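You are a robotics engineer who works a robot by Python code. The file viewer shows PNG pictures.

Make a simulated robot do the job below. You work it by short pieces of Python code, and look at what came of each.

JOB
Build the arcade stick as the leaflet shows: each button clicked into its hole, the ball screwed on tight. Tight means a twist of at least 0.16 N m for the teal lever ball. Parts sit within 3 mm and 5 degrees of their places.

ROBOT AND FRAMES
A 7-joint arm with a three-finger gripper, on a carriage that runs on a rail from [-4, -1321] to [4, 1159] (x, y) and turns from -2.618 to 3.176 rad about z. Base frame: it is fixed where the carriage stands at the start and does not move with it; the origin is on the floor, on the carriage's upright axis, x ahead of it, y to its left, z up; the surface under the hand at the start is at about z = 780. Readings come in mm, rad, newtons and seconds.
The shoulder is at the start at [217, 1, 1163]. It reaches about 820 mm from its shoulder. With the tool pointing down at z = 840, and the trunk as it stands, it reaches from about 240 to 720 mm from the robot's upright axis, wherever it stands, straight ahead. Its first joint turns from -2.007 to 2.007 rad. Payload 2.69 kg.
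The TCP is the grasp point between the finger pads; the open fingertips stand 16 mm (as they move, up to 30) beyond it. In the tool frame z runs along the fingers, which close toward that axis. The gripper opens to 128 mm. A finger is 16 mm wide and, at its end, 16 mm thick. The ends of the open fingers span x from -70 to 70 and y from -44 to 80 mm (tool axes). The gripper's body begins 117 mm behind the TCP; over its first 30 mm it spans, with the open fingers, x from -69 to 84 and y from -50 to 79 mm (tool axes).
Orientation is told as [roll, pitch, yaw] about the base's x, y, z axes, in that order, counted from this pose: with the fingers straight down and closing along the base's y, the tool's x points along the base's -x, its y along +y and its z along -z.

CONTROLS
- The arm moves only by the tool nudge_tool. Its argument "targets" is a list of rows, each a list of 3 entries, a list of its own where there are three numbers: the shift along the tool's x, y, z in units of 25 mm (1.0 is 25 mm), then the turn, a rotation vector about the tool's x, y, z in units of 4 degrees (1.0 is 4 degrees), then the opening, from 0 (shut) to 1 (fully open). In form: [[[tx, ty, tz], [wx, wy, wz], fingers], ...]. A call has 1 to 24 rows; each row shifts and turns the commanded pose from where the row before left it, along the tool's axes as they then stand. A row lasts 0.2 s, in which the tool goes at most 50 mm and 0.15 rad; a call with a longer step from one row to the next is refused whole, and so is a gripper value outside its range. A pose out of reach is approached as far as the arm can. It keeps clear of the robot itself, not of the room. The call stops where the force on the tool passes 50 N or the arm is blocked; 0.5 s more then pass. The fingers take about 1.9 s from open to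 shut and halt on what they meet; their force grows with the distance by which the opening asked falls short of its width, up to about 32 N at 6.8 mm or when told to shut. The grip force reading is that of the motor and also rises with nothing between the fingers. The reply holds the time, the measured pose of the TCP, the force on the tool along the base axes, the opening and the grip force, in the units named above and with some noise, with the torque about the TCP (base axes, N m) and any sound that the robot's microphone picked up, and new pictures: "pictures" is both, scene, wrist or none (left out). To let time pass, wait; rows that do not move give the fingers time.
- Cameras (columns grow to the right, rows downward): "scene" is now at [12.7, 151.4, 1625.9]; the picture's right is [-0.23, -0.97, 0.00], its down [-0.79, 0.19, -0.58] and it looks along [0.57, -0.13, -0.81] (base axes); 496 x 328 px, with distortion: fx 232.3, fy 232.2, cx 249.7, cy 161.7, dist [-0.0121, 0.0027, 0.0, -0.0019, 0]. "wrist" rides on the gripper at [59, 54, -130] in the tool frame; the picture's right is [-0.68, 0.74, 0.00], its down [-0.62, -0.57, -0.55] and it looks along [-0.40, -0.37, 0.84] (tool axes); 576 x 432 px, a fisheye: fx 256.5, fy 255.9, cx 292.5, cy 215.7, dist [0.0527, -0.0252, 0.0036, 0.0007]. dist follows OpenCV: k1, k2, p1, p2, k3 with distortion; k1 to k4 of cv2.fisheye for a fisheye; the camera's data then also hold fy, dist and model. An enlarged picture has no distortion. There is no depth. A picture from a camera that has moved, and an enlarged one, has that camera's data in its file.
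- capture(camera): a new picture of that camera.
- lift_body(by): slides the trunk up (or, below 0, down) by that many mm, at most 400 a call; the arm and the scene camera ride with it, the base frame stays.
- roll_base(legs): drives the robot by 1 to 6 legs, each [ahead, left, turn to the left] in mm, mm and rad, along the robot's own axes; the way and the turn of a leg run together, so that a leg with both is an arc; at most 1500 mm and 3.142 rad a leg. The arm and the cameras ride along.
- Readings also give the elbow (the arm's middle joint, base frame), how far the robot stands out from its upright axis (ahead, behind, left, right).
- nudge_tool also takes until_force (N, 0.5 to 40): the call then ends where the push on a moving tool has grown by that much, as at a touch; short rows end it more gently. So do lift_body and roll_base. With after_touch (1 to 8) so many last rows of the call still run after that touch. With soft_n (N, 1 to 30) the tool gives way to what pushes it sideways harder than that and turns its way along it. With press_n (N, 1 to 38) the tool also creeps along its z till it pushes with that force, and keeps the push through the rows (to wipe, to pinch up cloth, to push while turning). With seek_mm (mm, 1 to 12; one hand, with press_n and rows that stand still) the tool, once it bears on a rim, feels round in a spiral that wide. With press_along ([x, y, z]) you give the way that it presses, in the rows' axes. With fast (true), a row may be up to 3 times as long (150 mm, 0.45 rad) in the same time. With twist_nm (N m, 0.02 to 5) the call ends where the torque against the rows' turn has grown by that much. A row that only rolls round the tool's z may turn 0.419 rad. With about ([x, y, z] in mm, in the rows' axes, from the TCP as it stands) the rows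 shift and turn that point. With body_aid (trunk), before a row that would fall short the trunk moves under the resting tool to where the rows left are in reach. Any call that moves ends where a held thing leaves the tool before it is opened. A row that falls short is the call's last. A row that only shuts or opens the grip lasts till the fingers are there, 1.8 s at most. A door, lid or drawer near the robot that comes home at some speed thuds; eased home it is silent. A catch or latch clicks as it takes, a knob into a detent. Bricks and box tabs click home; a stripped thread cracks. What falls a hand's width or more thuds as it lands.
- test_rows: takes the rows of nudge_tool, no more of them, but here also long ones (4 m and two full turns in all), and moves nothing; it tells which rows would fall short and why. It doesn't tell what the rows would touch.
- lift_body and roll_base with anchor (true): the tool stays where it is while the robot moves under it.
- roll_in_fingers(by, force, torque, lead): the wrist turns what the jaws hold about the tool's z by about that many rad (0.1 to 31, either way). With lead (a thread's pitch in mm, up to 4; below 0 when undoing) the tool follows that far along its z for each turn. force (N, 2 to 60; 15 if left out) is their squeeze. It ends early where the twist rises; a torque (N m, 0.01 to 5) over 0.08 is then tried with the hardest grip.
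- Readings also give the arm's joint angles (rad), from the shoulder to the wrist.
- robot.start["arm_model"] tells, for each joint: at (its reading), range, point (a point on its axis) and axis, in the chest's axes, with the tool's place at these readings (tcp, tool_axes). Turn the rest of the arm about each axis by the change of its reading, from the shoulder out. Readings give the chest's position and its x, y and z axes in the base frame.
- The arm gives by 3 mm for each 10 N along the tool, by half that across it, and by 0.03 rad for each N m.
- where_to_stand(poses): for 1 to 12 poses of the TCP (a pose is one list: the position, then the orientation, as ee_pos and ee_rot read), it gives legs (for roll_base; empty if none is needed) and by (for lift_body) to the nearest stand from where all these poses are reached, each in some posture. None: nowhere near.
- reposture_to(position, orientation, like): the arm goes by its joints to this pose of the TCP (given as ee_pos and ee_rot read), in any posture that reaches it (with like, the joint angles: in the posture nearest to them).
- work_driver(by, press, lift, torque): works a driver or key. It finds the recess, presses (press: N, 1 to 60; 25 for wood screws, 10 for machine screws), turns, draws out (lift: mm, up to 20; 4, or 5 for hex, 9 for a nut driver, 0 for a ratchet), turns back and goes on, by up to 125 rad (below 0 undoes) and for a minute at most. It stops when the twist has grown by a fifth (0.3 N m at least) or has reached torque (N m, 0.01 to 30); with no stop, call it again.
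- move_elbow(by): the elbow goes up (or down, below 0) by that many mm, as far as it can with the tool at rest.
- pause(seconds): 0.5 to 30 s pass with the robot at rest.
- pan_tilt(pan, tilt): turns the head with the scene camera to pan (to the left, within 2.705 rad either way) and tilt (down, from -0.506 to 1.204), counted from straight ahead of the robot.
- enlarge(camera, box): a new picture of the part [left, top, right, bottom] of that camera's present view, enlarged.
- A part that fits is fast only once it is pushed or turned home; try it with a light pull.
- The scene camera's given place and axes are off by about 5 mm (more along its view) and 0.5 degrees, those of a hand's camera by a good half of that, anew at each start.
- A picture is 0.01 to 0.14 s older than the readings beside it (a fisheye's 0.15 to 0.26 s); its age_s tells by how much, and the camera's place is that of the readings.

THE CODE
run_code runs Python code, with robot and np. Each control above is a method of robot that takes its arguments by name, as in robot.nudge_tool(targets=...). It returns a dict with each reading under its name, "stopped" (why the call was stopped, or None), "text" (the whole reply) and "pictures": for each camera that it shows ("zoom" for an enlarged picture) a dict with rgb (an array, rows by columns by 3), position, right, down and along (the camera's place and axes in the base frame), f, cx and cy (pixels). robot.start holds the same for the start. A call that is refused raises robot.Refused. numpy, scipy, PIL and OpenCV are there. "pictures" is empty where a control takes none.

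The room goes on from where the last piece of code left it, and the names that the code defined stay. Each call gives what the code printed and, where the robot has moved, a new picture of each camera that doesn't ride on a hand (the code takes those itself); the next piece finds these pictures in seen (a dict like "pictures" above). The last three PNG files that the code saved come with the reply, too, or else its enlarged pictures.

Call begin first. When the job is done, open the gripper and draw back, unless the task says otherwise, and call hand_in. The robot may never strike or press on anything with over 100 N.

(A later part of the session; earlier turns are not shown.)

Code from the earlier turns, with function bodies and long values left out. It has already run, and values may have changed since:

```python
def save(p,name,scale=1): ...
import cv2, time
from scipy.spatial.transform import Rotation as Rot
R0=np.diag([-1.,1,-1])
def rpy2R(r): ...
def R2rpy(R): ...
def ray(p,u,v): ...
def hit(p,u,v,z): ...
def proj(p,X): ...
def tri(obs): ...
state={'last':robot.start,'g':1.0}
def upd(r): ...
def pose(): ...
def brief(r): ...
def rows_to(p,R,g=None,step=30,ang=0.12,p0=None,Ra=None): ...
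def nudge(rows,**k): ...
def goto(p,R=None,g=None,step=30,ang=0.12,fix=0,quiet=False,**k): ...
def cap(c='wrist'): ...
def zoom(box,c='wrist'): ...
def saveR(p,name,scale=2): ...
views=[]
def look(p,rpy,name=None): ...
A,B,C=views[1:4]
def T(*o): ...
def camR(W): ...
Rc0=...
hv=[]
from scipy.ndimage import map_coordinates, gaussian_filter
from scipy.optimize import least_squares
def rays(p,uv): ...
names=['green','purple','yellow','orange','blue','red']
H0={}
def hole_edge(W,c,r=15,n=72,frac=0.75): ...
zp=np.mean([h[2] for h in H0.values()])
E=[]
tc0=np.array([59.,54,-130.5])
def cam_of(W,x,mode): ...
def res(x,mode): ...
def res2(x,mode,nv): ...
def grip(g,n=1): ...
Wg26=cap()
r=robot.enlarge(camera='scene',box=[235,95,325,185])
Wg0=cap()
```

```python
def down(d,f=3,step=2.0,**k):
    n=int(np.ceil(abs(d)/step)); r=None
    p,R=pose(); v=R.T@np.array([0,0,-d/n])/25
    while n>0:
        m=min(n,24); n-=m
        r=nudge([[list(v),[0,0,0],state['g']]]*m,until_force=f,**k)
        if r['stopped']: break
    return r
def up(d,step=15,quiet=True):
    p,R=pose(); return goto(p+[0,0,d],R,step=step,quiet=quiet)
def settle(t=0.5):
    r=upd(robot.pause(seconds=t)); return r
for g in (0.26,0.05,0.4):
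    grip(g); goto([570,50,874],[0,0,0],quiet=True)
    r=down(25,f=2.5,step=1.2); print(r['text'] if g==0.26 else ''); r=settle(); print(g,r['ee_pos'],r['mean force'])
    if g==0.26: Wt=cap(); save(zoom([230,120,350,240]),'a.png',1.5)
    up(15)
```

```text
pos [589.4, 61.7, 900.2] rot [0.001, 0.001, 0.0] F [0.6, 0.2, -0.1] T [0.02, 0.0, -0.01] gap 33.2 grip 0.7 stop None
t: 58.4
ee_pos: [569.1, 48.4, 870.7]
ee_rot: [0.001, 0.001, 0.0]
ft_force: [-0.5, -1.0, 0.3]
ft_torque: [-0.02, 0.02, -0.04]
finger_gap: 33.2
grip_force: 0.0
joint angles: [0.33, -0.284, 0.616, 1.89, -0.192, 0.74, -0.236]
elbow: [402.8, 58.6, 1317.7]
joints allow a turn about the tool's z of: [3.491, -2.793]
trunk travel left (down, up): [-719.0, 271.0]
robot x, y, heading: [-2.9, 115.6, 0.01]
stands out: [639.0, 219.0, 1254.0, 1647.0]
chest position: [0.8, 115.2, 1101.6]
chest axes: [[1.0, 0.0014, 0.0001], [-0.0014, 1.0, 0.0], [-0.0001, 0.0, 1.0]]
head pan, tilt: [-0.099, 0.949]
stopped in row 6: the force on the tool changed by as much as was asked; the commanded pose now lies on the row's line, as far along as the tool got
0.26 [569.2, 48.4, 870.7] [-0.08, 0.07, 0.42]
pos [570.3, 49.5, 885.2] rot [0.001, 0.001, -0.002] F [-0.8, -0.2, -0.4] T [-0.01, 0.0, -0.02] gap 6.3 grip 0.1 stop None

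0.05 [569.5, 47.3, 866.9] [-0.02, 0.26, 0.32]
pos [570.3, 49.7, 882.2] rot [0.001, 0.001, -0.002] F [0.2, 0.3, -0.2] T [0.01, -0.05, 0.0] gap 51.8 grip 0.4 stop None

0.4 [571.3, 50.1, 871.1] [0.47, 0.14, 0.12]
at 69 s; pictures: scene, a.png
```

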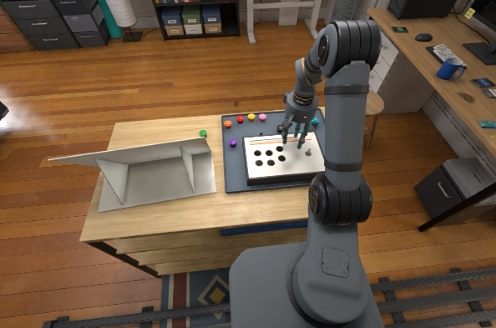

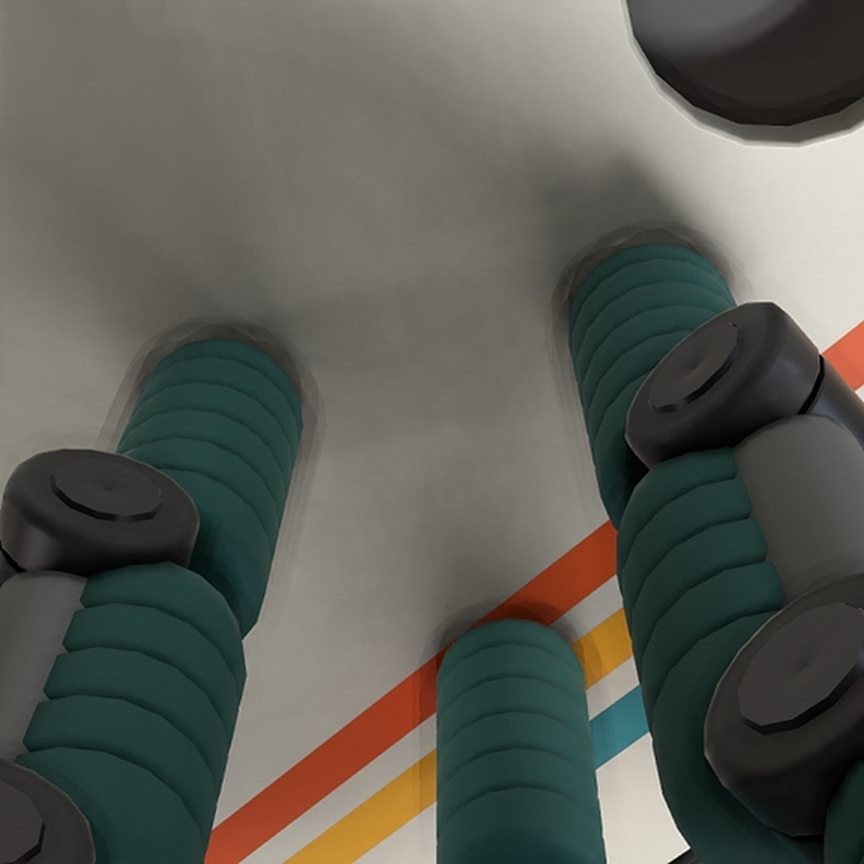

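```python
def step(v,g=None,n=1,**k):
    p,R=pose(); g=state['g'] if g is None else g
    return nudge([[list(R.T@np.array(v,float)/25/n),[0,0,0],g]]*n,**k)
goto([570,50,873],[0,0,0],quiet=True)
for i in range(8):
    step([0,0,-0.6]); r=settle(); print(r['ee_pos'],r['mean force'],cap()['position'])
    if r['mean force'][2]>4: break
up(20)
```

```text
[570.0, 49.3, 871.9] [-0.41, -0.26, -0.11] [ 511.8  104.8 1003.2]
[569.7, 49.8, 872.6] [0.16, 0.4, -0.16] [ 510.4  105.9 1002.1]
[569.6, 49.9, 872.6] [-0.12, -0.39, -0.19] [ 510.4  106.  1002.1]
[568.5, 50.5, 871.3] [0.24, 0.09, -0.26] [ 509.6  105.5 1002.5]
[568.6, 50.5, 871.2] [-0.08, -0.15, -0.24] [ 509.6  105.5 1002.4]
[568.6, 50.6, 871.2] [-0.08, -0.12, -0.23] [ 509.6  105.5 1002.5]
[569.0, 51.2, 869.9] [0.0, -0.32, 1.24] [ 509.4  106.1 1001.3]
[569.0, 51.2, 869.8] [0.29, -0.27, 2.98] [ 509.3  105.9 1001.3]
at 77 s; pictures: scene
```

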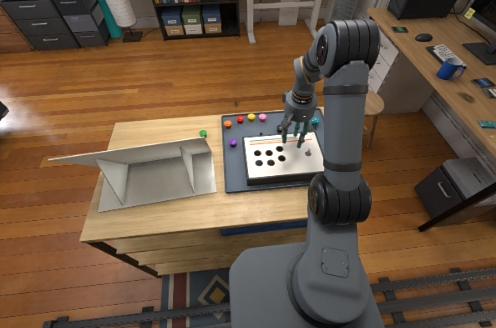

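```python
def res3(x,mode,nv): return np.r_[res2(x,mode,nv),(x[6]-840.3)/0.3]
for mode in('cam','ee'):
    x0=globals()['fit_'+mode]
    s=least_squares(res3,x0,args=(mode,5)); print(mode,s.cost,s.x[:8],'\n',s.x[8:20].reshape(-1,2),'\n',s.x[20:].reshape(-1,6))
    globals()['fit_'+mode]=s.x
XC=fit_cam[:6].copy()
def cor(W):
    if W.get('cor'): return W
    o,Rc=cam_of(W,XC,'cam'); V=dict(W); V.update(position=o,right=Rc[:,0],down=Rc[:,1],along=Rc[:,2],cor=True); return V
def T(*o): return tri([(cor(p),u/2-0.25,v/2-0.25) for p,u,v in o])
print('ball',T((A,738,134),(B,630,362),(C,449,323)))
print('washer',T((A,654,166),(B,595,291),(C,515,277)))
print('pin',T((A,537,161),(B,595,184),(C,623,277)))
print('peg',T((A,637,30),(B,719,272),(C,544,388)))
print('screw',T((A,611,345),(B,422,285),(C,539,128)))
print('blue',T((A,500,17),(B,739,161),(C,650,403)))
print('rib end',T((A,713,204),(B,565,344),(C,457,249)))
print('shaft top',T((A,507,541),(B,190,221),(hv[0],192,242),(hv[2],548,601),(Wg26,322,351)))
print('shaft base',T((A,514,496),(B,235,205),(hv[0],237,223),(hv[2],552,555),(Wg26,358,316)))
```

```text
cam 207.89418243961904 [ -1.31  -1.78  -0.3    2.36  -1.08   0.44 840.29  14.92] 
 [[508.01 102.68]
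 [492.08 146.85]
 [496.17 190.77]
 [553.98 102.59]
 [538.05 146.73]
 [542.06 190.66]] 
 [[ 0.51 -0.24 -0.48  1.47  2.99 -0.4 ]
 [-0.27  0.05 -0.61  0.47  0.84 -0.44]
 [ 0.54  0.43  0.43  0.47  1.32 -1.03]
 [-0.7   0.22  0.24 -1.05  2.37  0.56]
 [-0.09 -0.46  0.46 -0.46  2.85  1.14]]
ee 206.33428755012113 [ -1.46  -1.71  -0.81   1.16  -0.51   0.07 840.28  14.88] 
 [[508.54 102.46]
 [492.53 146.47]
 [496.47 190.3 ]
 [554.38 102.54]
 [538.37 146.49]
 [542.23 190.32]] 
 [[ 0.05 -0.35 -0.19  1.12  3.62 -0.36]
 [ 0.46 -0.18 -0.64  0.59 -0.73 -0.18]
 [ 0.03  1.04  0.92  0.86  2.27  0.19]
 [-0.37 -0.54  0.6  -2.09  2.07  0.44]
 [-0.17  0.02 -0.6   0.19  1.83 -0.13]]
ball (array([716.81, -92.86, 805.33]), [0.75, 0.91, 0.37])
washer (array([694.05, -57.76, 791.56]), [1.48, 1.38, 1.06])
pin (array([689.94,   0.3 , 793.29]), [1.13, 0.7, 1.03])
peg (array([761.01, -40.26, 792.6 ]), [0.91, 0.77, 0.9])
screw (array([614.07, -43.33, 841.78]), [0.94, 0.67, 0.85])
blue (array([757.9 ,  21.49, 809.02]), [0.9, 0.13, 0.97])
rib end (array([679.3 , -90.19, 792.18]), [1.09, 1.7, 0.67])
shaft top (array([517.7 ,  -0.89, 876.22]), [1.05, 0.98, 0.65, 0.46, 0.51])
shaft base (array([517.89,  -0.85, 841.26]), [0.94, 0.98, 0.24, 0.31, 0.33])
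at 77 s; pictures: none, as the robot has not moved
```

```python
grip(1.0)
goto([600,100,920],[0,0,0],quiet=True)
V1=look([690,230,900],[0,0,0.8],'a.png')
def zoom_at(X,half=25,W=None):
    W=cap() if W is None else W
    u,v=proj(cor(W),X)[0]; return cor(zoom([round(u-half),round(v-half),round(u+half),round(v+half)]))
save(zoom_at([758,21,800],22),'b.png',1.5)
save(zoom_at([700,405,795],22),'c.png',1.5)
```

```text
pos [569.8, 50.4, 889.1] rot [-0.008, 0.002, 0.006] F [-0.3, -0.4, -0.6] T [0.0, 0.0, 0.03] gap 127.9 grip 0.0 stop None
pos [689.4, 229.5, 902.3] rot [-0.004, -0.004, 0.799] F [-0.2, -0.2, -0.4] T [0.06, 0.0, 0.02] gap 127.9 grip 0.0 stop None
at 82 s; pictures: scene, a.png, b.png, c.png
```

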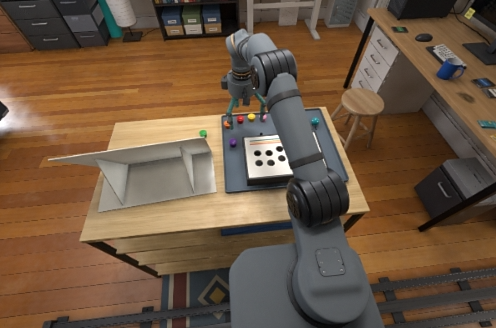

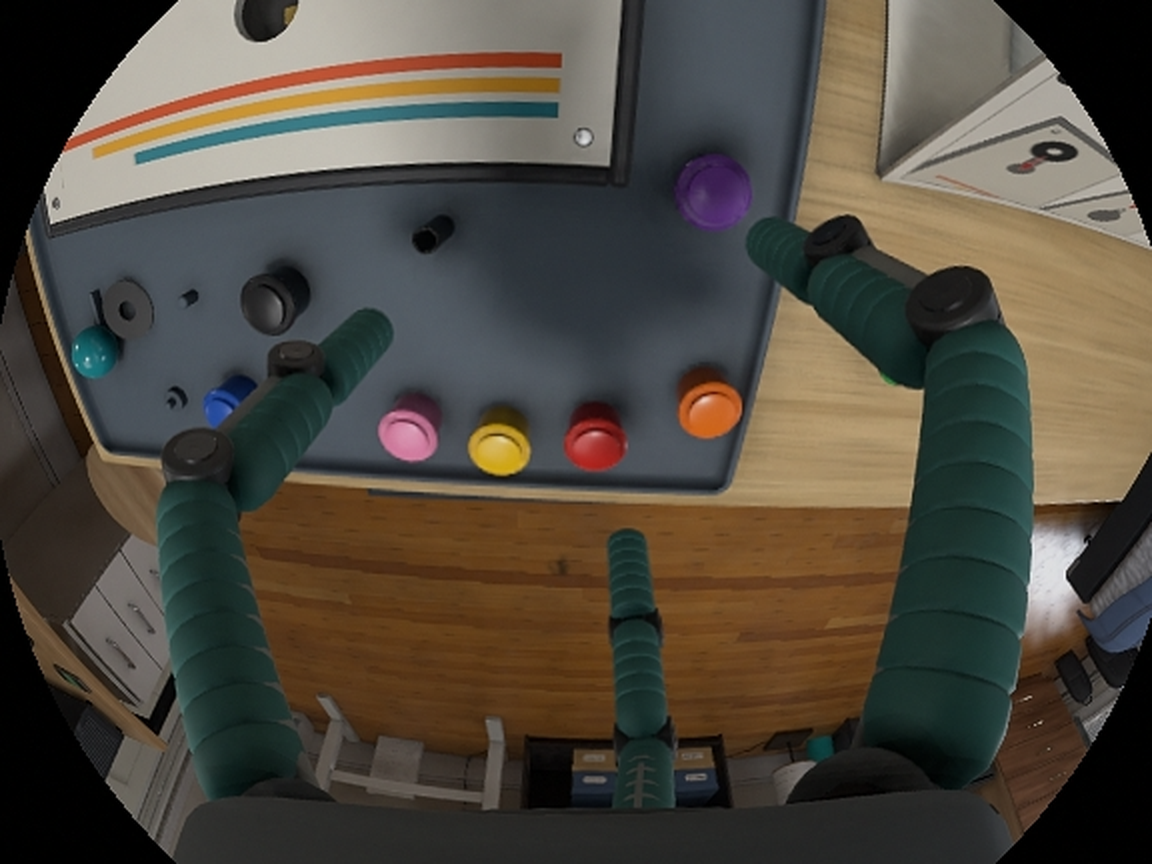

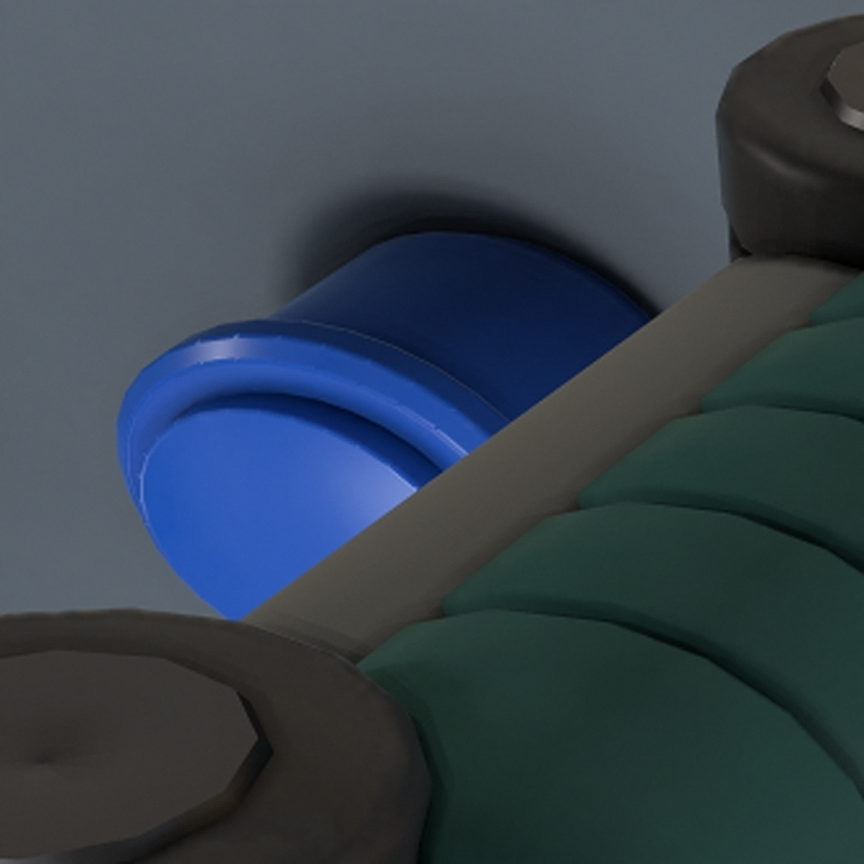

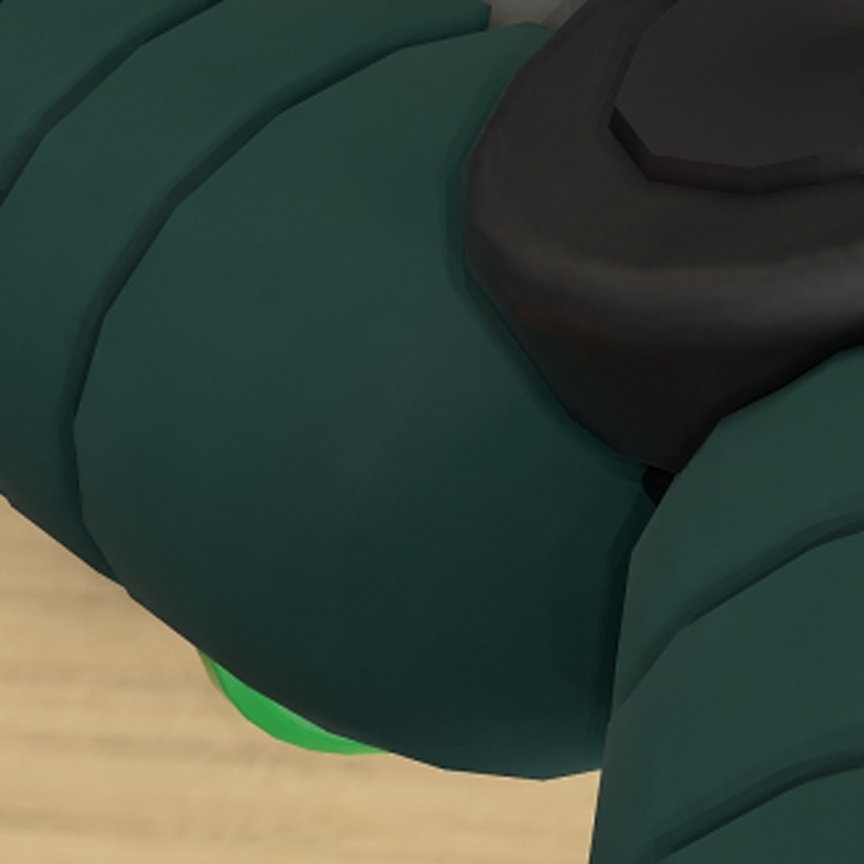

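```python
V2=look([690,230,900],[0,0,-0.8],'a.png')
V3=look([680,230,900],[0,0,-2.3],'b.png')
for n,(u,v) in dict(yellow=(499,447),red=(595,442),pink=(409,432),orange=(710,408),purple=(714,194),black=(267,305),sleeve=(425,241)).items(): print(n,hit(cor(V1),u/2,v/2,809))
```

```text
pos [690.0, 229.3, 896.5] rot [-0.001, 0.0, -0.799] F [-0.5, 0.2, 0.4] T [-0.02, -0.01, -0.02] gap 127.9 grip 0.1 stop None
pos [680.1, 231.9, 902.1] rot [0.002, -0.002, -2.3] F [1.2, -0.9, -0.2] T [0.02, 0.02, -0.03] gap 127.9 grip 0.1 stop None
yellow [772.77 186.37 809.  ]
red [766.47 237.94 809.  ]
pink [765.8  136.64 809.  ]
orange [741.68 296.09 809.  ]
purple [634.74 280.37 809.  ]
black [691.72  66.43 809.  ]
sleeve [661.98 155.45 809.  ]
at 90 s; pictures: scene, a.png, b.png
```

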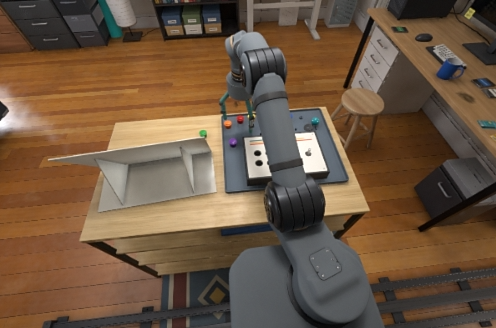

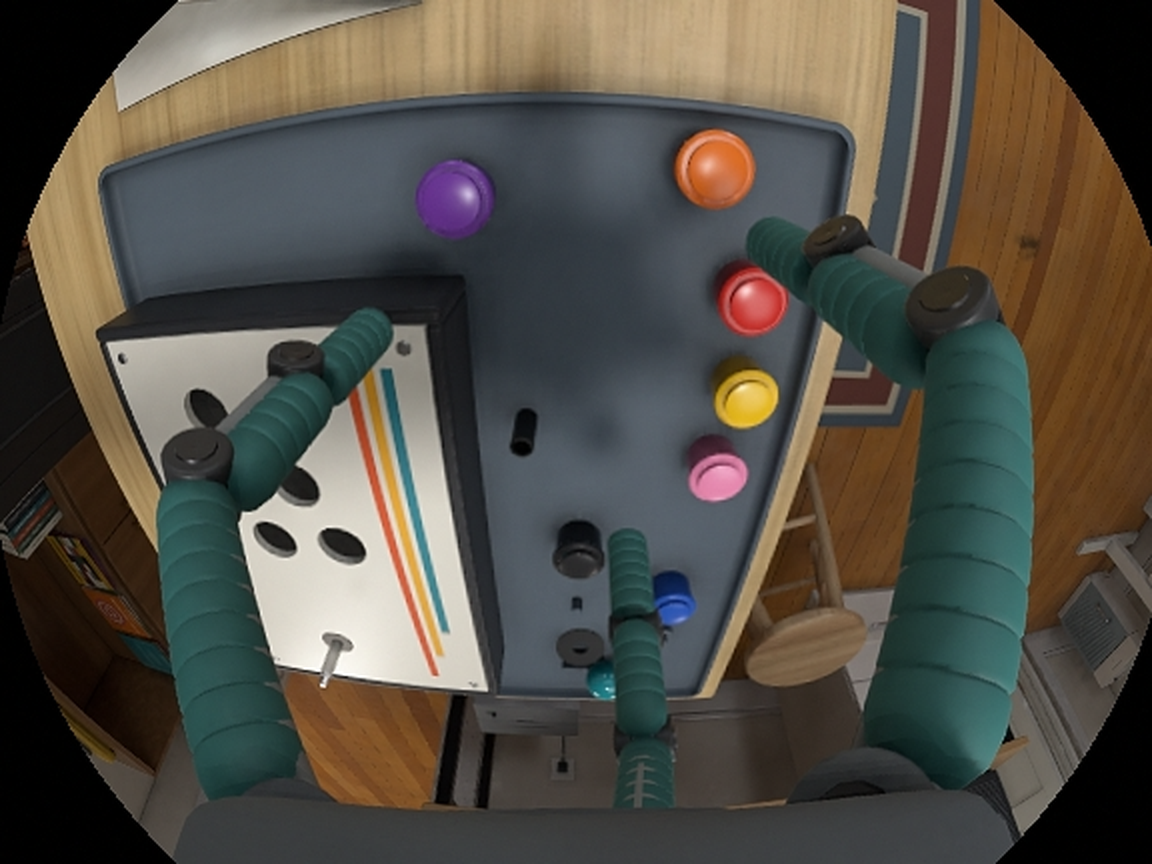

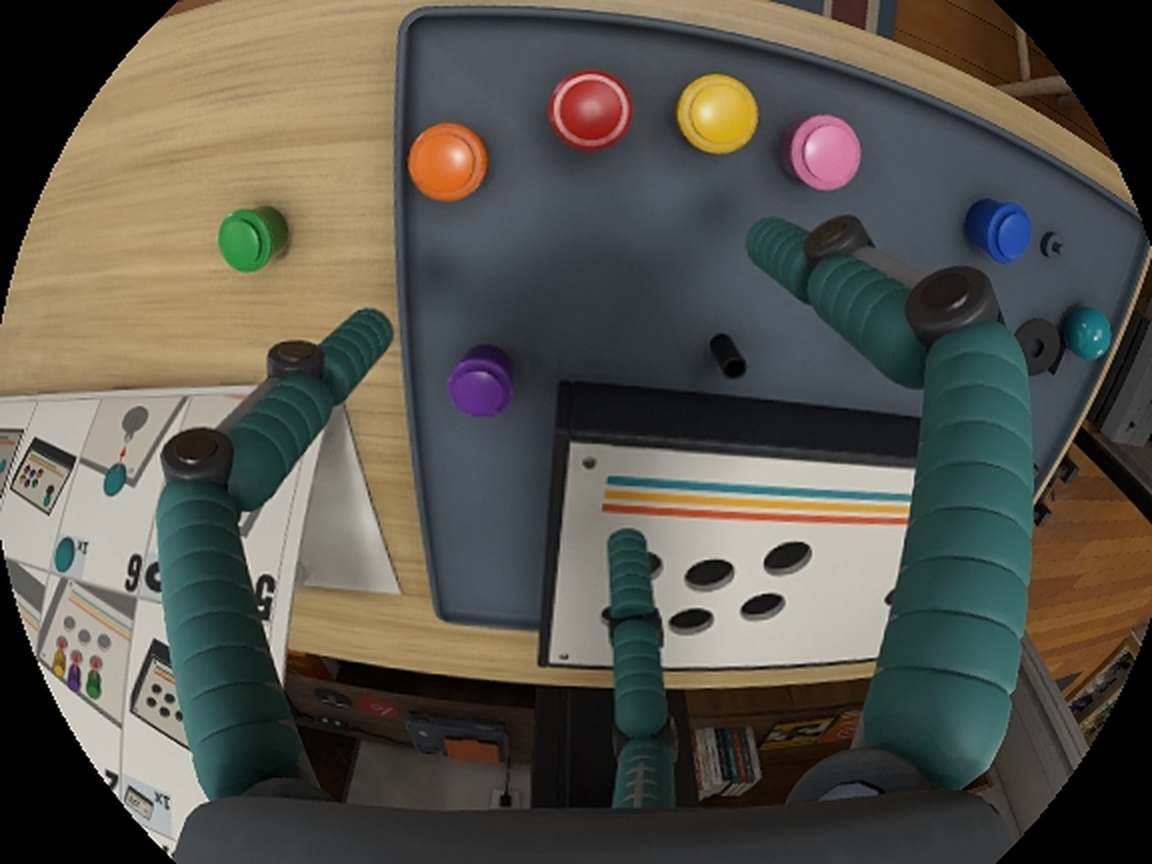

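```python
HUE=dict(yellow=(20,32),red=(172,6),orange=(6,17),purple=(128,150),green=(55,80),blue=(106,120),pink=(155,172),ball=(84,97))
def outline(W,name,X,win=40,up=4,smin=None):
    u,v=proj(W,X)[0]; H,Wd=W['rgb'].shape[:2]
    x0,y0=int(max(0,u-win)),int(max(0,v-win)); x1,y1=int(min(Wd,u+win)),int(min(H,v+win))
    im=cv2.resize(W['rgb'][y0:y1,x0:x1],None,fx=up,fy=up,interpolation=cv2.INTER_CUBIC); hsv=cv2.cvtColor(im,cv2.COLOR_RGB2HSV)
    a,b=HUE[name]; h=hsv[...,0]; m=((h>=a)&(h<=b)) if a<b else((h>=a)|(h<=b))
    m&=(hsv[...,1]>(smin or (70 if name=='pink' else 125)))&(hsv[...,2]>25)
    m=cv2.morphologyEx(m.astype(np.uint8),cv2.MORPH_OPEN,np.ones((3,3)))
    cs,_=cv2.findContours(m,cv2.RETR_EXTERNAL,cv2.CHAIN_APPROX_NONE)
    if not cs: return None
    c=max(cs,key=cv2.contourArea)[:,0].astype(float)
    return (c+0.5)/up-0.5+[x0,y0]
def wrays(W,uv): return rays(W,uv)@camR(W).T
def sil_res(o,D,c,prof):
    out=[]
    for z,r in prof:
        P=o+D*((c[2]+z-o[2])/D[:,2])[:,None]; out.append(np.linalg.norm(P[:,:2]-c[:2],axis=1)-r)
    return np.min(out,0)
def bprof(rb=14.6,rr=16.5,hb=19,hr=3,hc=4):
    return [(z,rb) for z in np.linspace(-hb,0,12)]+[(z,rr) for z in np.linspace(0,hr,3)]+[(hr+hc,12)]
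B0=dict(yellow=[772.8,186.4,805],red=[766.5,238,805],orange=[741.7,296,805],purple=[634.7,280.4,805],blue=[758,21.5,805],pink=[765.8,136.6,805],green=[700,400,801])
use=dict(yellow=[V1,V2,V3],red=[V1,V3,hv[2]],orange=[V1,V2,V3,hv[2]],purple=[V1,V2,V3,hv[0],hv[2]],blue=[B,C,V3,hv[0]],pink=[V1,V2,V3],green=[V3,C,hv[0],views[0]])
OBS={n:[(cor(W)['position'],wrays(cor(W),outline(cor(W),n,B0[n])[::6])) for W in use[n]] for n in use}
ns=list(OBS)
def rs(x):
    pr=bprof(x[0],x[1],x[2]); return np.concatenate([sil_res(o,D,x[3+3*i:6+3*i],pr) for i,n in enumerate(ns) for o,D in OBS[n]])
s=least_squares(rs,np.r_[14.6,16.5,19,np.concatenate([B0[n] for n in ns])],loss='soft_l1',f_scale=0.5)
print(s.x[:3],np.median(abs(s.fun)))
BP={n:s.x[3+3*i:6+3*i] for i,n in enumerate(ns)}; print(BP)
print('sleeve top',T((V1,425,241),(V2,522,445),(V3,733,367),(Wg26,844,290)))
```

```text
[11.44 16.22 23.65] 0.911183791680136
{'yellow': array([772.58, 187.46, 809.7 ]), 'red': array([769.5 , 238.33, 805.24]), 'orange': array([741.47, 296.24, 808.68]), 'purple': array([633.95, 280.44, 808.26]), 'blue': array([757.62,  20.55, 809.3 ]), 'pink': array([766.7 , 136.82, 808.34]), 'green': array([705.23, 407.47, 799.28])}
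sleeve top (array([659.88, 158.86, 814.91]), [1.78, 0.57, 0.92, 1.45])
at 90 s; pictures: none, as the robot has not moved
```

```python
print('yellow',T((V1,499,449),(V2,746,398),(V3,718,113)))
print('red',T((V1,595,444),(V2,754,301),(V3,591,110)))
print('orange',T((V1,711,410),(V2,716,168),(V3,445,163)))
print('purple',T((V1,716,195),(V2,453,200),(V3,480,390)))
print('green',T((V3,240,241),(C,1104,377),(hv[0],886,505),(views[0],*(proj(views[0],[700,400,800])[0]*2))) if 0 else T((V3,240,241),(C,1104,377),(hv[0],886,505)))
for pitch in (0,-0.05,-0.1,-0.13,-0.16,-0.2):
    print(pitch,robot.where_to_stand(poses=[[772,187,828,0,pitch,0]])['text'].replace('\n',' '), rpy2R([0,pitch,0])[:,2])
for x in (720,730,740):
    print(x,robot.where_to_stand(poses=[[x,187,828,0,0,0]])['text'].replace('\n',' '))
```

```text
yellow (array([773.36, 186.65, 808.68]), [0.8, 0.65, 0.53])
red (array([767.3 , 238.32, 808.87]), [0.62, 0.24, 0.39])
orange (array([741.67, 296.67, 810.36]), [0.58, 0.21, 0.39])
purple (array([634.06, 280.22, 812.22]), [0.46, 0.8, 0.43])
green (array([705.94, 408.03, 800.88]), [1.62, 1.94, 1.42])
0 legs: None by: None [ 0.  0. -1.]
-0.05 legs: None by: None [ 0.05  0.   -1.  ]
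-0.1 legs: None by: None [ 0.1  0.  -1. ]
-0.13 legs: None by: None [ 0.13  0.   -0.99]
-0.16 legs: [] by: 0.0 [ 0.16  0.   -0.99]
-0.2 legs: [] by: 0.0 [ 0.2   0.   -0.98]
720 legs: [] by: 0.0
730 legs: [[0.2, 69.7, 0.0], [0.0, 0.0, -0.262]] by: 0.0
740 legs: None by: None
at 90 s; pictures: scene
```

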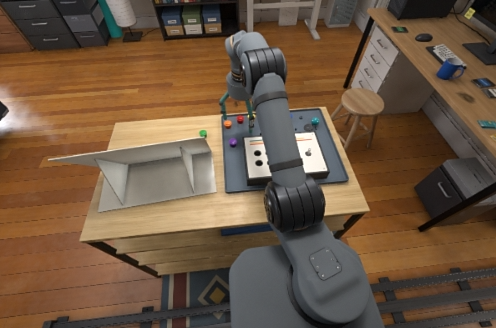

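```python
r=upd(robot.roll_base(legs=[[0,75,0]])); print(r['robot x, y, heading'])
grip(0.38)
goto([700,225,880],[0,0,0])
goto([700,225,826],[0,0,0])
r=down(20,f=2.5,step=1.0); r=settle(); print(r['ee_pos'],r['mean force'],cap()['position'],r['joint angles'],r['chest position'])
up(60)
```

```text
[1.5, 187.3, 0.001]
pos [679.9, 305.1, 901.9] rot [-0.001, -0.003, -2.299] F [-0.7, -0.3, -0.4] T [0.01, -0.01, -0.04] gap 48.3 grip 0.1 stop None
pos [702.5, 224.2, 879.9] rot [-0.002, -0.003, 0.002] F [0.6, 0.2, 0.0] T [-0.03, 0.03, -0.03] gap 48.3 grip 0.2 stop None
pos [698.8, 227.6, 826.6] rot [0.003, 0.003, 0.003] F [-0.8, -0.3, 0.3] T [-0.02, 0.0, 0.0] gap 48.3 grip 0.1 stop None
[697.9, 224.1, 818.2] [0.14, 0.18, 0.28] [638.3 278.1 950.1] [0.045, -0.129, 1.096, 1.08, -0.3, 1.134, -0.229] [-0.2, 187.5, 1102.1]
at 102 s; pictures: scene
```

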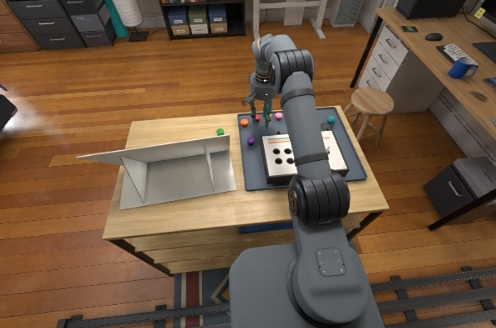

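```python
ZP=840.3; HR=14.92
HOLE={n:np.r_[fit_cam[8+2*i:10+2*i],ZP] for i,n in enumerate(names)}
TC=np.array([59.1,54.5,-131.0])+XC[:3]; RC=Rot.from_rotvec(XC[3:]/1000).as_matrix()@Rc0
def shifted(W,dv):
    V=dict(W); Rc=Rot.from_rotvec(dv[3:]/1000).as_matrix()@camR(W); V.update(position=W['position']+dv[:3],right=Rc[:,0],down=Rc[:,1],along=Rc[:,2]); return V
def toolpose(W):
    R=camR(W)@RC.T; return W['position']-R@TC,R
def locate(W,free=names,verbose=False):
    W=cor(W); dv=np.zeros(6)
    for it in range(2):
        V=shifted(W,dv); EE=[(n,hole_edge(V,HOLE[n])) for n in free]; EE=[(n,rays(W,p)) for n,p in EE if len(p)>25]
        def f(dv):
            V=shifted(W,dv); o=V['position']; out=[dv[:3]/1.2,dv[3:]/3]
            for n,d in EE:
                D=d@camR(V).T; t=(ZP-o[2])/D[:,2]; P=o+D*t[:,None]
                out.append((np.linalg.norm(P[:,:2]-HOLE[n][:2],axis=1)-HR)/t*256/0.6)
            return np.concatenate(out)
        s=least_squares(f,dv,loss='soft_l1',f_scale=1.0); dv=s.x
    if verbose: print('locate',[n for n,_ in EE],dv,np.std(s.fun[6:])*0.6)
    return shifted(W,dv)
def tip(p,R,L=30): return p+R[:,2]*L
grip(0.5); goto([700,225,900],[0,0,0],quiet=True); goto([540,120,900],[0,0,0],quiet=True)
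def report():
    r=settle(); W=cap(); V=locate(W); print('ee',tip(*pose()),'cam',tip(*toolpose(cor(W))),'pnp',tip(*toolpose(V)),'rot',np.array(r['ee_rot'])*1000,R2rpy(toolpose(V)[1])*1000)
report()
for v in ([0,0,-10],[0,0,-5],[0,0,-5],[0,0,20],[0,0,-20],[1,0,0],[1,0,0],[1,0,0],[0,1,0],[0,1,0],[0,1,0],[-3,-3,0]):
    step(v); print(v,end=' '); report()
```

```text
pos [698.7, 225.8, 878.2] rot [0.007, 0.003, 0.001] F [-0.1, 0.4, 0.3] T [-0.01, 0.01, 0.01] gap 64.2 grip 0.1 stop None
ee [539.22 119.37 870.2 ] cam [540.78 120.24 870.24] pnp [539.2  119.75 870.34] rot [-1. -4. -6.] [-4.49  3.7  -9.96]
[0, 0, -10] ee [539.42 119.77 860.9 ] cam [539.4  120.45 860.63] pnp [539.24 119.79 860.57] rot [-1. -4. -6.] [-3.24  0.94 -9.23]
[0, 0, -5] ee [539.72 119.17 855.9 ] cam [539.58 121.07 856.69] pnp [539.33 120.22 855.97] rot [-1. -4. -6.] [-2.96  4.41 -8.73]
[0, 0, -5] ee [539.02 119.57 851.9 ] cam [539.16 120.93 853.21] pnp [539.23 120.12 851.82] rot [-1. -4. -6.] [-2.75 -0.4  -9.12]
[0, 0, 20] ee [539.22 118.67 871.6 ] cam [540.13 118.96 871.59] pnp [539.21 119.57 872.05] rot [-1. -4. -6.] [-3.67  2.51 -9.77]
[0, 0, -20] ee [539.42 118.87 851.9 ] cam [539.47 119.38 851.25] pnp [539.18 119.44 850.96] rot [-1. -4. -6.] [-4.07  0.58 -9.84]
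[1, 0, 0] ee [540.42 120.27 852.  ] cam [539.96 120.19 852.25] pnp [540.3  120.32 852.27] rot [-1. -4. -6.] [-4.69  0.15 -9.07]
[1, 0, 0] ee [541.72 120.17 851.6 ] cam [541.48 121.53 853.38] pnp [541.23 120.17 852.23] rot [-1. -4. -6.] [-3.76  3.7  -9.06]
[1, 0, 0] ee [542.22 120.97 853.  ] cam [542.29 119.65 852.16] pnp [542.16 120.09 852.28] rot [-1. -4. -6.] [-4.47  3.6  -9.2 ]
[0, 1, 0] ee [542.22 120.97 853.  ] cam [542.29 119.65 852.16] pnp [542.2  120.11 852.34] rot [-1. -4. -6.] [-4.85  3.13 -9.34]
[0, 1, 0] ee [542.52 121.77 853.7 ] cam [542.64 122.59 852.06] pnp [542.32 121.61 852.23] rot [-1. -4. -6.] [ -5.68   3.01 -10.06]
[0, 1, 0] ee [543.22 122.97 852.9 ] cam [542.13 122.4  852.81] pnp [541.5  122.69 852.14] rot [-1. -4. -6.] [-4.28  1.15 -9.33]
[-3, -3, 0] ee [540.32 120.67 852.6 ] cam [540.01 120.71 852.59] pnp [539.15 119.83 852.12] rot [-1. -4. -6.] [-3.72  1.88 -9.34]
at 118 s; pictures: scene
```

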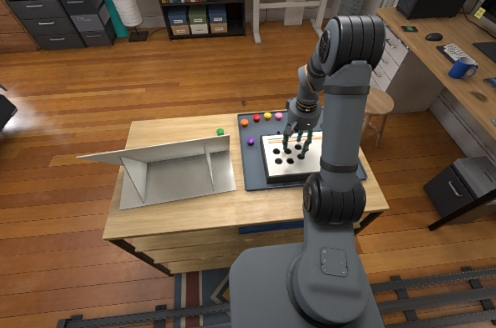

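```python
def Rlean(yaw,pitch=0,az=0):
    return Rot.from_euler('z',az).as_matrix()@Rot.from_euler('y',pitch).as_matrix()@Rot.from_euler('z',yaw-az).as_matrix()@R0
def G(gap): return gap/128.
goto([560,120,900],[0,0,0],quiet=True); grip(G(45))
Ry=Rlean(-0.524,-0.17)
cY=np.array([773,187,806.])
pY=cY-Ry[:,2]*(30-9)
print(pY, robot.test_rows(targets=rows_to(pY-Ry[:,2]*40,Ry,step=500,ang=1)+[[[0,0,40/25],[0,0,0],state['g']]])['text'])
goto([690,187,900],Ry,quiet=True)
r=goto(pY-Ry[:,2]*35,Ry,fix=1); print(r['joint angles'])
W=cap(); save(W,'a.png',2); Z=zoom_at(cY,45,W); save(Z,'b.png',1.5)
```

```text
pos [559.1, 118.7, 899.8] rot [-0.002, -0.001, 0.001] F [0.3, -0.1, -0.5] T [-0.02, -0.02, -0.01] gap 45.2 grip 0.1 stop None
[769.45 187.   826.7 ] every row is in reach
pos [764.8, 186.2, 862.0] rot [0.087, -0.15, -0.53] F [0.4, 0.9, -0.5] T [-0.01, 0.02, 0.02] gap 45.2 grip 0.1 stop None
[0.033, -0.037, 1.098, 0.894, -0.312, 1.143, 0.218]
at 122 s; pictures: scene, a.png, b.png
```

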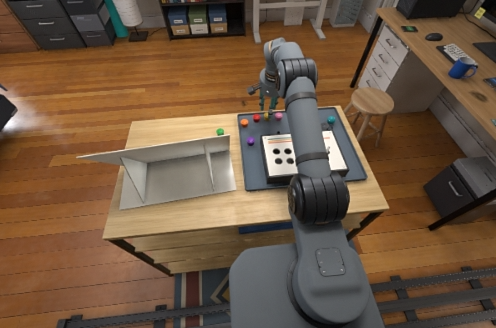

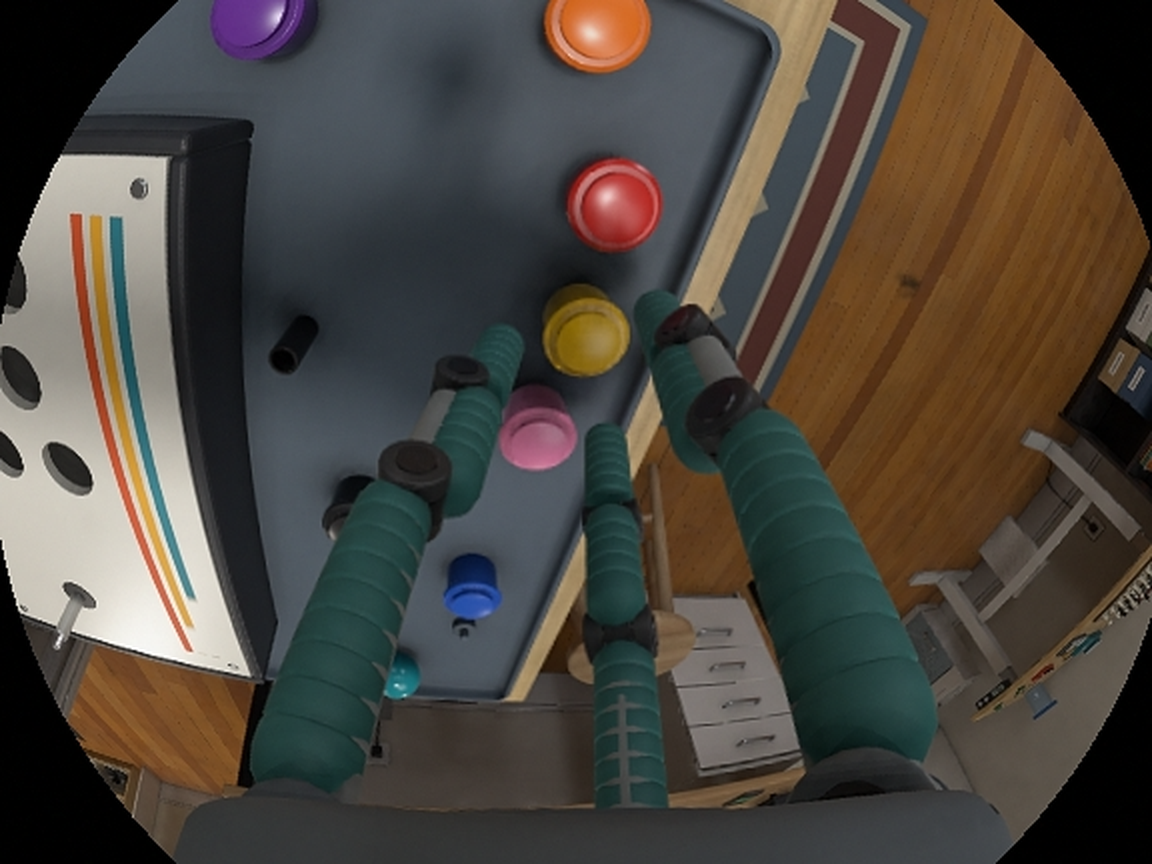

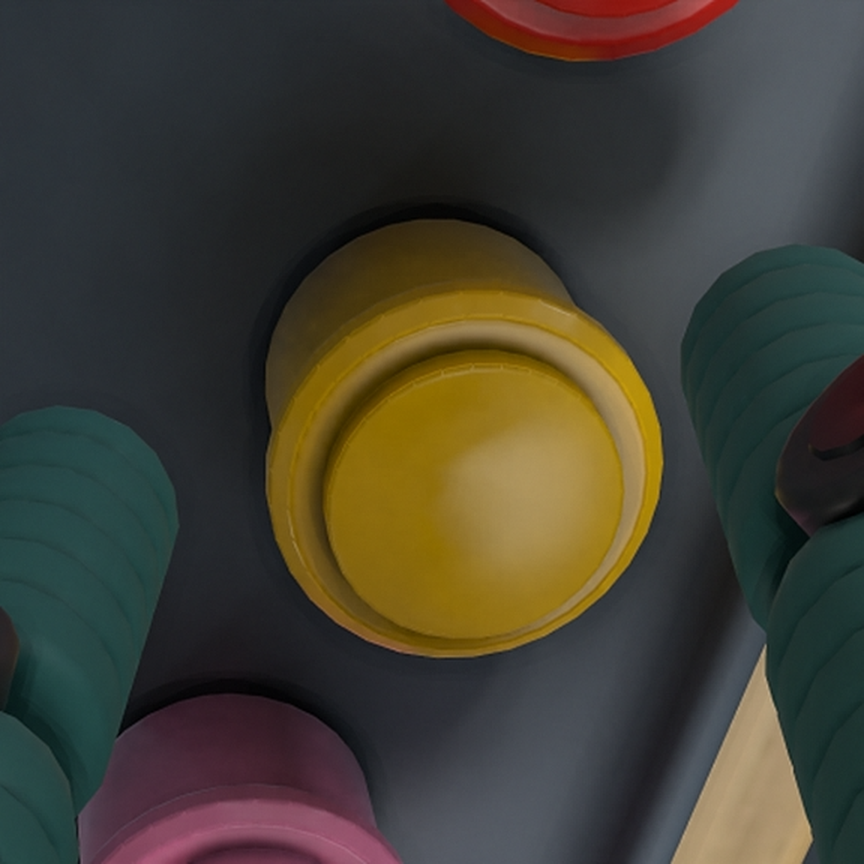

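```python
def circ(W,pts,z,s=1.5,r=None):
    P=np.array([hit(W,(u+0.5)/s-0.5,(v+0.5)/s-0.5,z)[:2] for u,v in pts])
    if r is None:
        o=least_squares(lambda x:np.linalg.norm(P-x[:2],axis=1)-x[2],np.r_[P.mean(0),10]); return np.r_[o.x[:2],z,o.x[2]],np.abs(o.fun).max().round(2)
    o=least_squares(lambda x:np.linalg.norm(P-x,axis=1)-r,P.mean(0)); return np.r_[o.x,z,r],np.abs(o.fun).max().round(2)
rim=[(267,478),(662,460),(462,289),(452,657),(330,338),(610,340),(600,596),(320,608)]
base=[(440,219),(266,375),(330,258),(540,258),(285,305),(572,300)]
capc=[(328,510),(624,490),(480,366),(470,638),(365,408),(585,405),(365,598),(580,598)]
for z in (804,806,808,810): print('rim',circ(Z,rim,z))
for z in (785,787.5,790): print('base',circ(Z,base,z))
for z in (810,812,814,816): print('cap',circ(Z,capc,z))
print(tip(*toolpose(Z)),tip(*pose()))
```

```text
rim (array([776.96, 183.86, 804.  ,  17.63]), np.float64(0.45))
rim (array([776.33, 184.7 , 806.  ,  17.44]), np.float64(0.45))
rim (array([775.71, 185.55, 808.  ,  17.25]), np.float64(0.44))
rim (array([775.09, 186.39, 810.  ,  17.06]), np.float64(0.44))
base (array([776.2 , 185.  , 785.  ,  15.23]), np.float64(0.15))
base (array([775.5 , 185.94, 787.5 ,  15.05]), np.float64(0.14))
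base (array([774.81, 186.88, 790.  ,  14.86]), np.float64(0.14))
cap (array([776.8 , 184.3 , 810.  ,  12.93]), np.float64(0.62))
cap (array([776.16, 185.17, 812.  ,  12.79]), np.float64(0.62))
cap (array([775.51, 186.04, 814.  ,  12.64]), np.float64(0.61))
cap (array([774.87, 186.91, 816.  ,  12.5 ]), np.float64(0.6))
[770.61 186.74 833.  ] [769.97 186.19 832.45]
at 122 s; pictures: none, as the robot has not moved
```

```python
def rel_to(Z,c,L):
    p,R=toolpose(Z); return np.array(c)-(p+R[:,2]*L)
d=rel_to(Z,[775.4,186.0,809.5],21); print(d)
ax=pose()[1][:,2]; lat=d-ax*(d@ax)
step(lat); r=step(ax*(d@ax),n=8,until_force=3); brief(r)
r=settle(); Z=zoom_at([775,186,805],55); save(Z,'b.png',1.5); print(tip(*toolpose(Z)),tip(*pose()))
```

```text
[  6.35  -0.74 -32.36]
pos [770.2, 186.0, 831.4] rot [0.087, -0.149, -0.53] F [0.6, 1.0, -0.4] T [0.03, 0.01, 0.02] gap 45.2 grip 0.2 stop None
[776.06 186.24 802.66] [775.37 185.99 802.35]
at 125 s; pictures: scene, b.png
```

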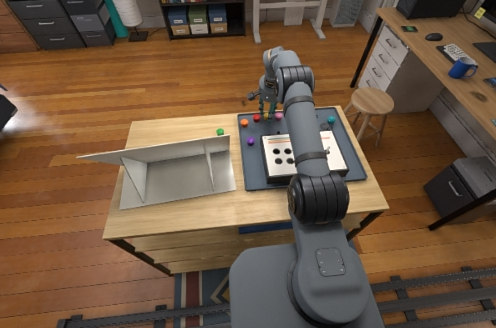

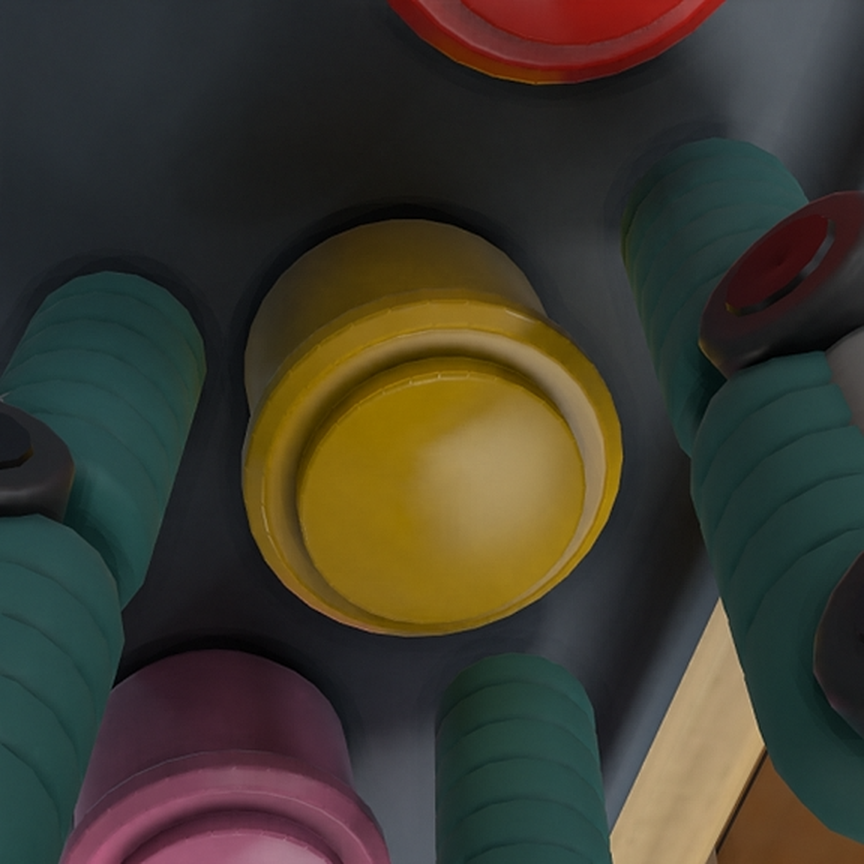

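```python
r=step(ax*3,n=2,until_force=3); brief(r)
grip(G(29.5)); brief(settle())
Z=zoom_at([775,186,805],55); save(Z,'a.png',1.5)
r=step([0,0,10],n=3); brief(r)
Z=zoom_at([775,186,815],55); save(Z,'b.png',1.5)
```

```text
pos [771.0, 186.4, 828.8] rot [0.087, -0.15, -0.53] F [-0.2, 0.3, 1.0] T [0.01, -0.02, 0.02] gap 45.2 grip 0.1 stop None
pos [770.8, 186.4, 829.0] rot [0.088, -0.156, -0.531] F [0.1, 0.1, 2.4] T [-0.01, 0.0, -0.02] gap 32.6 grip 8.9 stop None
pos [770.7, 186.4, 829.0] rot [0.088, -0.156, -0.531] F [1.3, -1.0, 2.4] T [0.0, 0.02, 0.0] gap 32.6 grip 9.3 stop None
pos [769.3, 186.2, 837.8] rot [0.088, -0.155, -0.531] F [-0.4, -0.7, 0.4] T [0.0, -0.03, 0.0] gap 32.6 grip 9.1 stop None
at 128 s; pictures: scene, a.png, b.png
```

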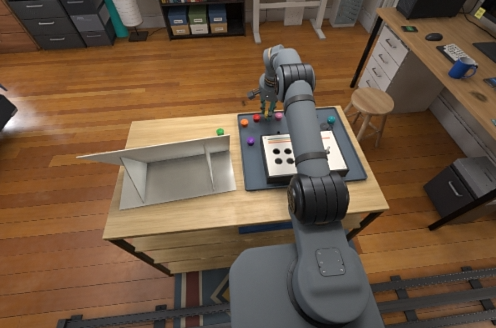

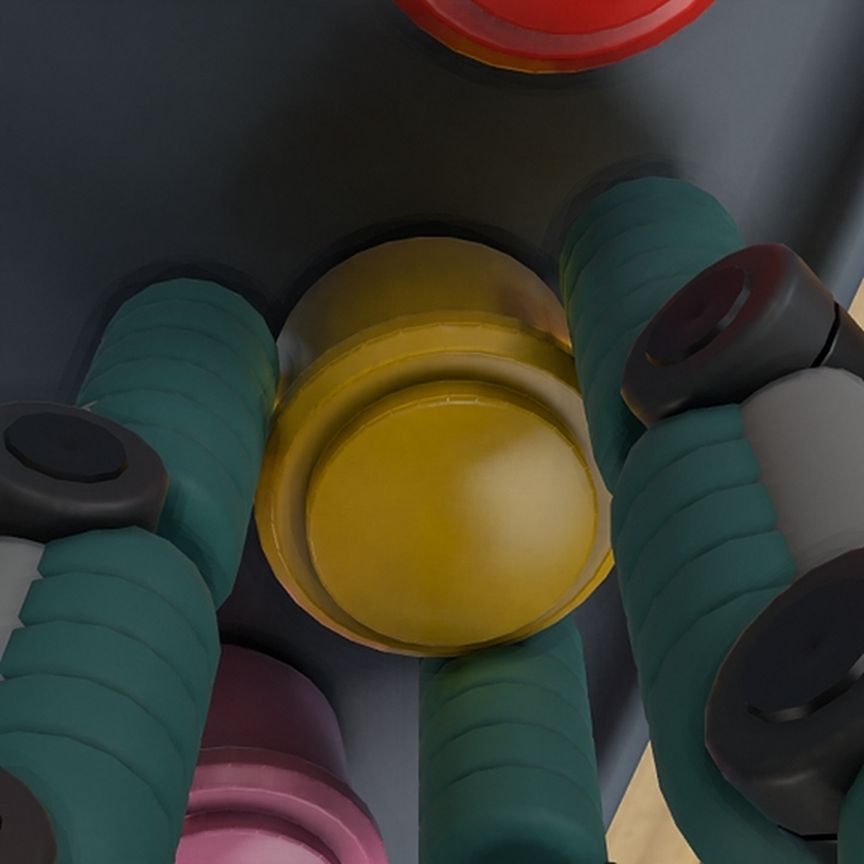

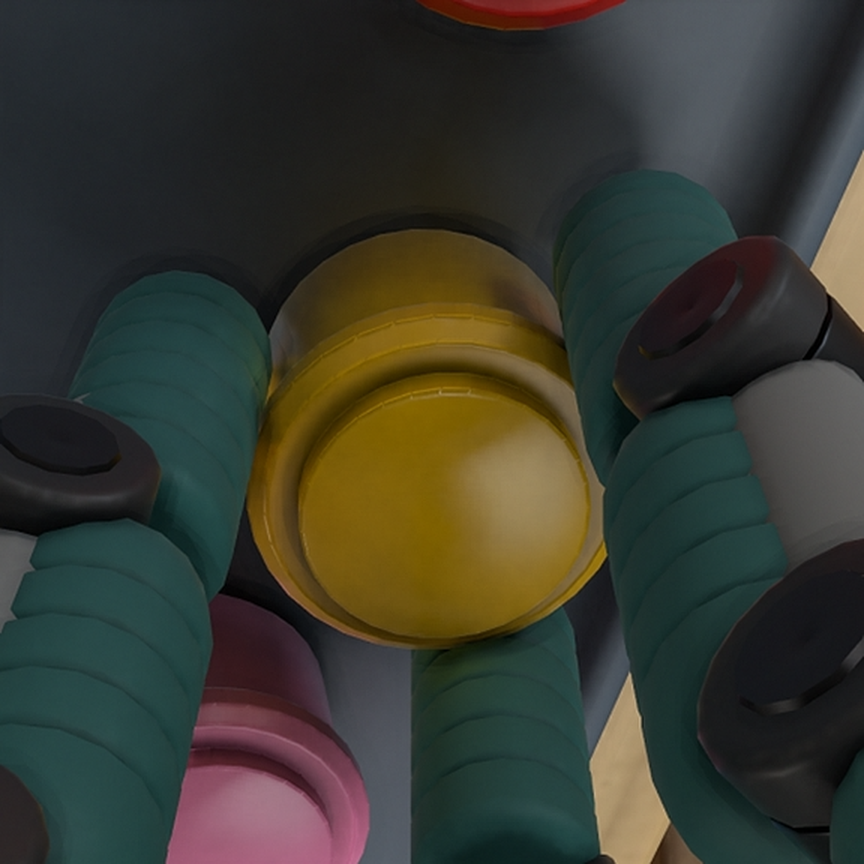

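```python
step([0,0,10],n=1); step([-45,0,0],n=3); r=step([-30,28,0],n=3); brief(r)
step([0,0,-12],n=2)
r=down(14,f=2,step=1.0); brief(r)
grip(G(45))
ax=pose()[1][:,2]; cguess=tip(*pose(),19); print(cguess)
step(-ax*32,n=3)
goto([cguess[0],cguess[1],859],[0,0,-0.524],fix=1)
settle(); Z=zoom_at(cguess,45); save(Z,'b.png',1.5)
```

```text
pos [697.2, 214.5, 848.5] rot [0.088, -0.151, -0.53] F [0.4, 0.2, -0.9] T [0.0, -0.03, 0.0] gap 32.6 grip 8.9 stop None
pos [695.9, 215.6, 828.4] rot [0.088, -0.149, -0.53] F [-0.8, 0.3, 0.7] T [-0.03, 0.02, 0.0] gap 32.6 grip 9.5 stop stopped in row 11: the force on the tool changed by as much as was asked; the commanded pose now lies on the row's line, as far along as the tool got
pos [695.8, 215.6, 828.3] rot [0.088, -0.149, -0.53] F [-0.2, 0.6, -0.1] T [-0.02, -0.01, 0.0] gap 44.6 grip 0.2 stop None
[699.07 215.62 809.58]
pos [699.5, 217.7, 859.6] rot [0.001, -0.004, -0.523] F [-0.4, -0.3, -0.3] T [0.02, -0.01, 0.02] gap 44.6 grip 0.1 stop None
at 138 s; pictures: scene, b.png
```

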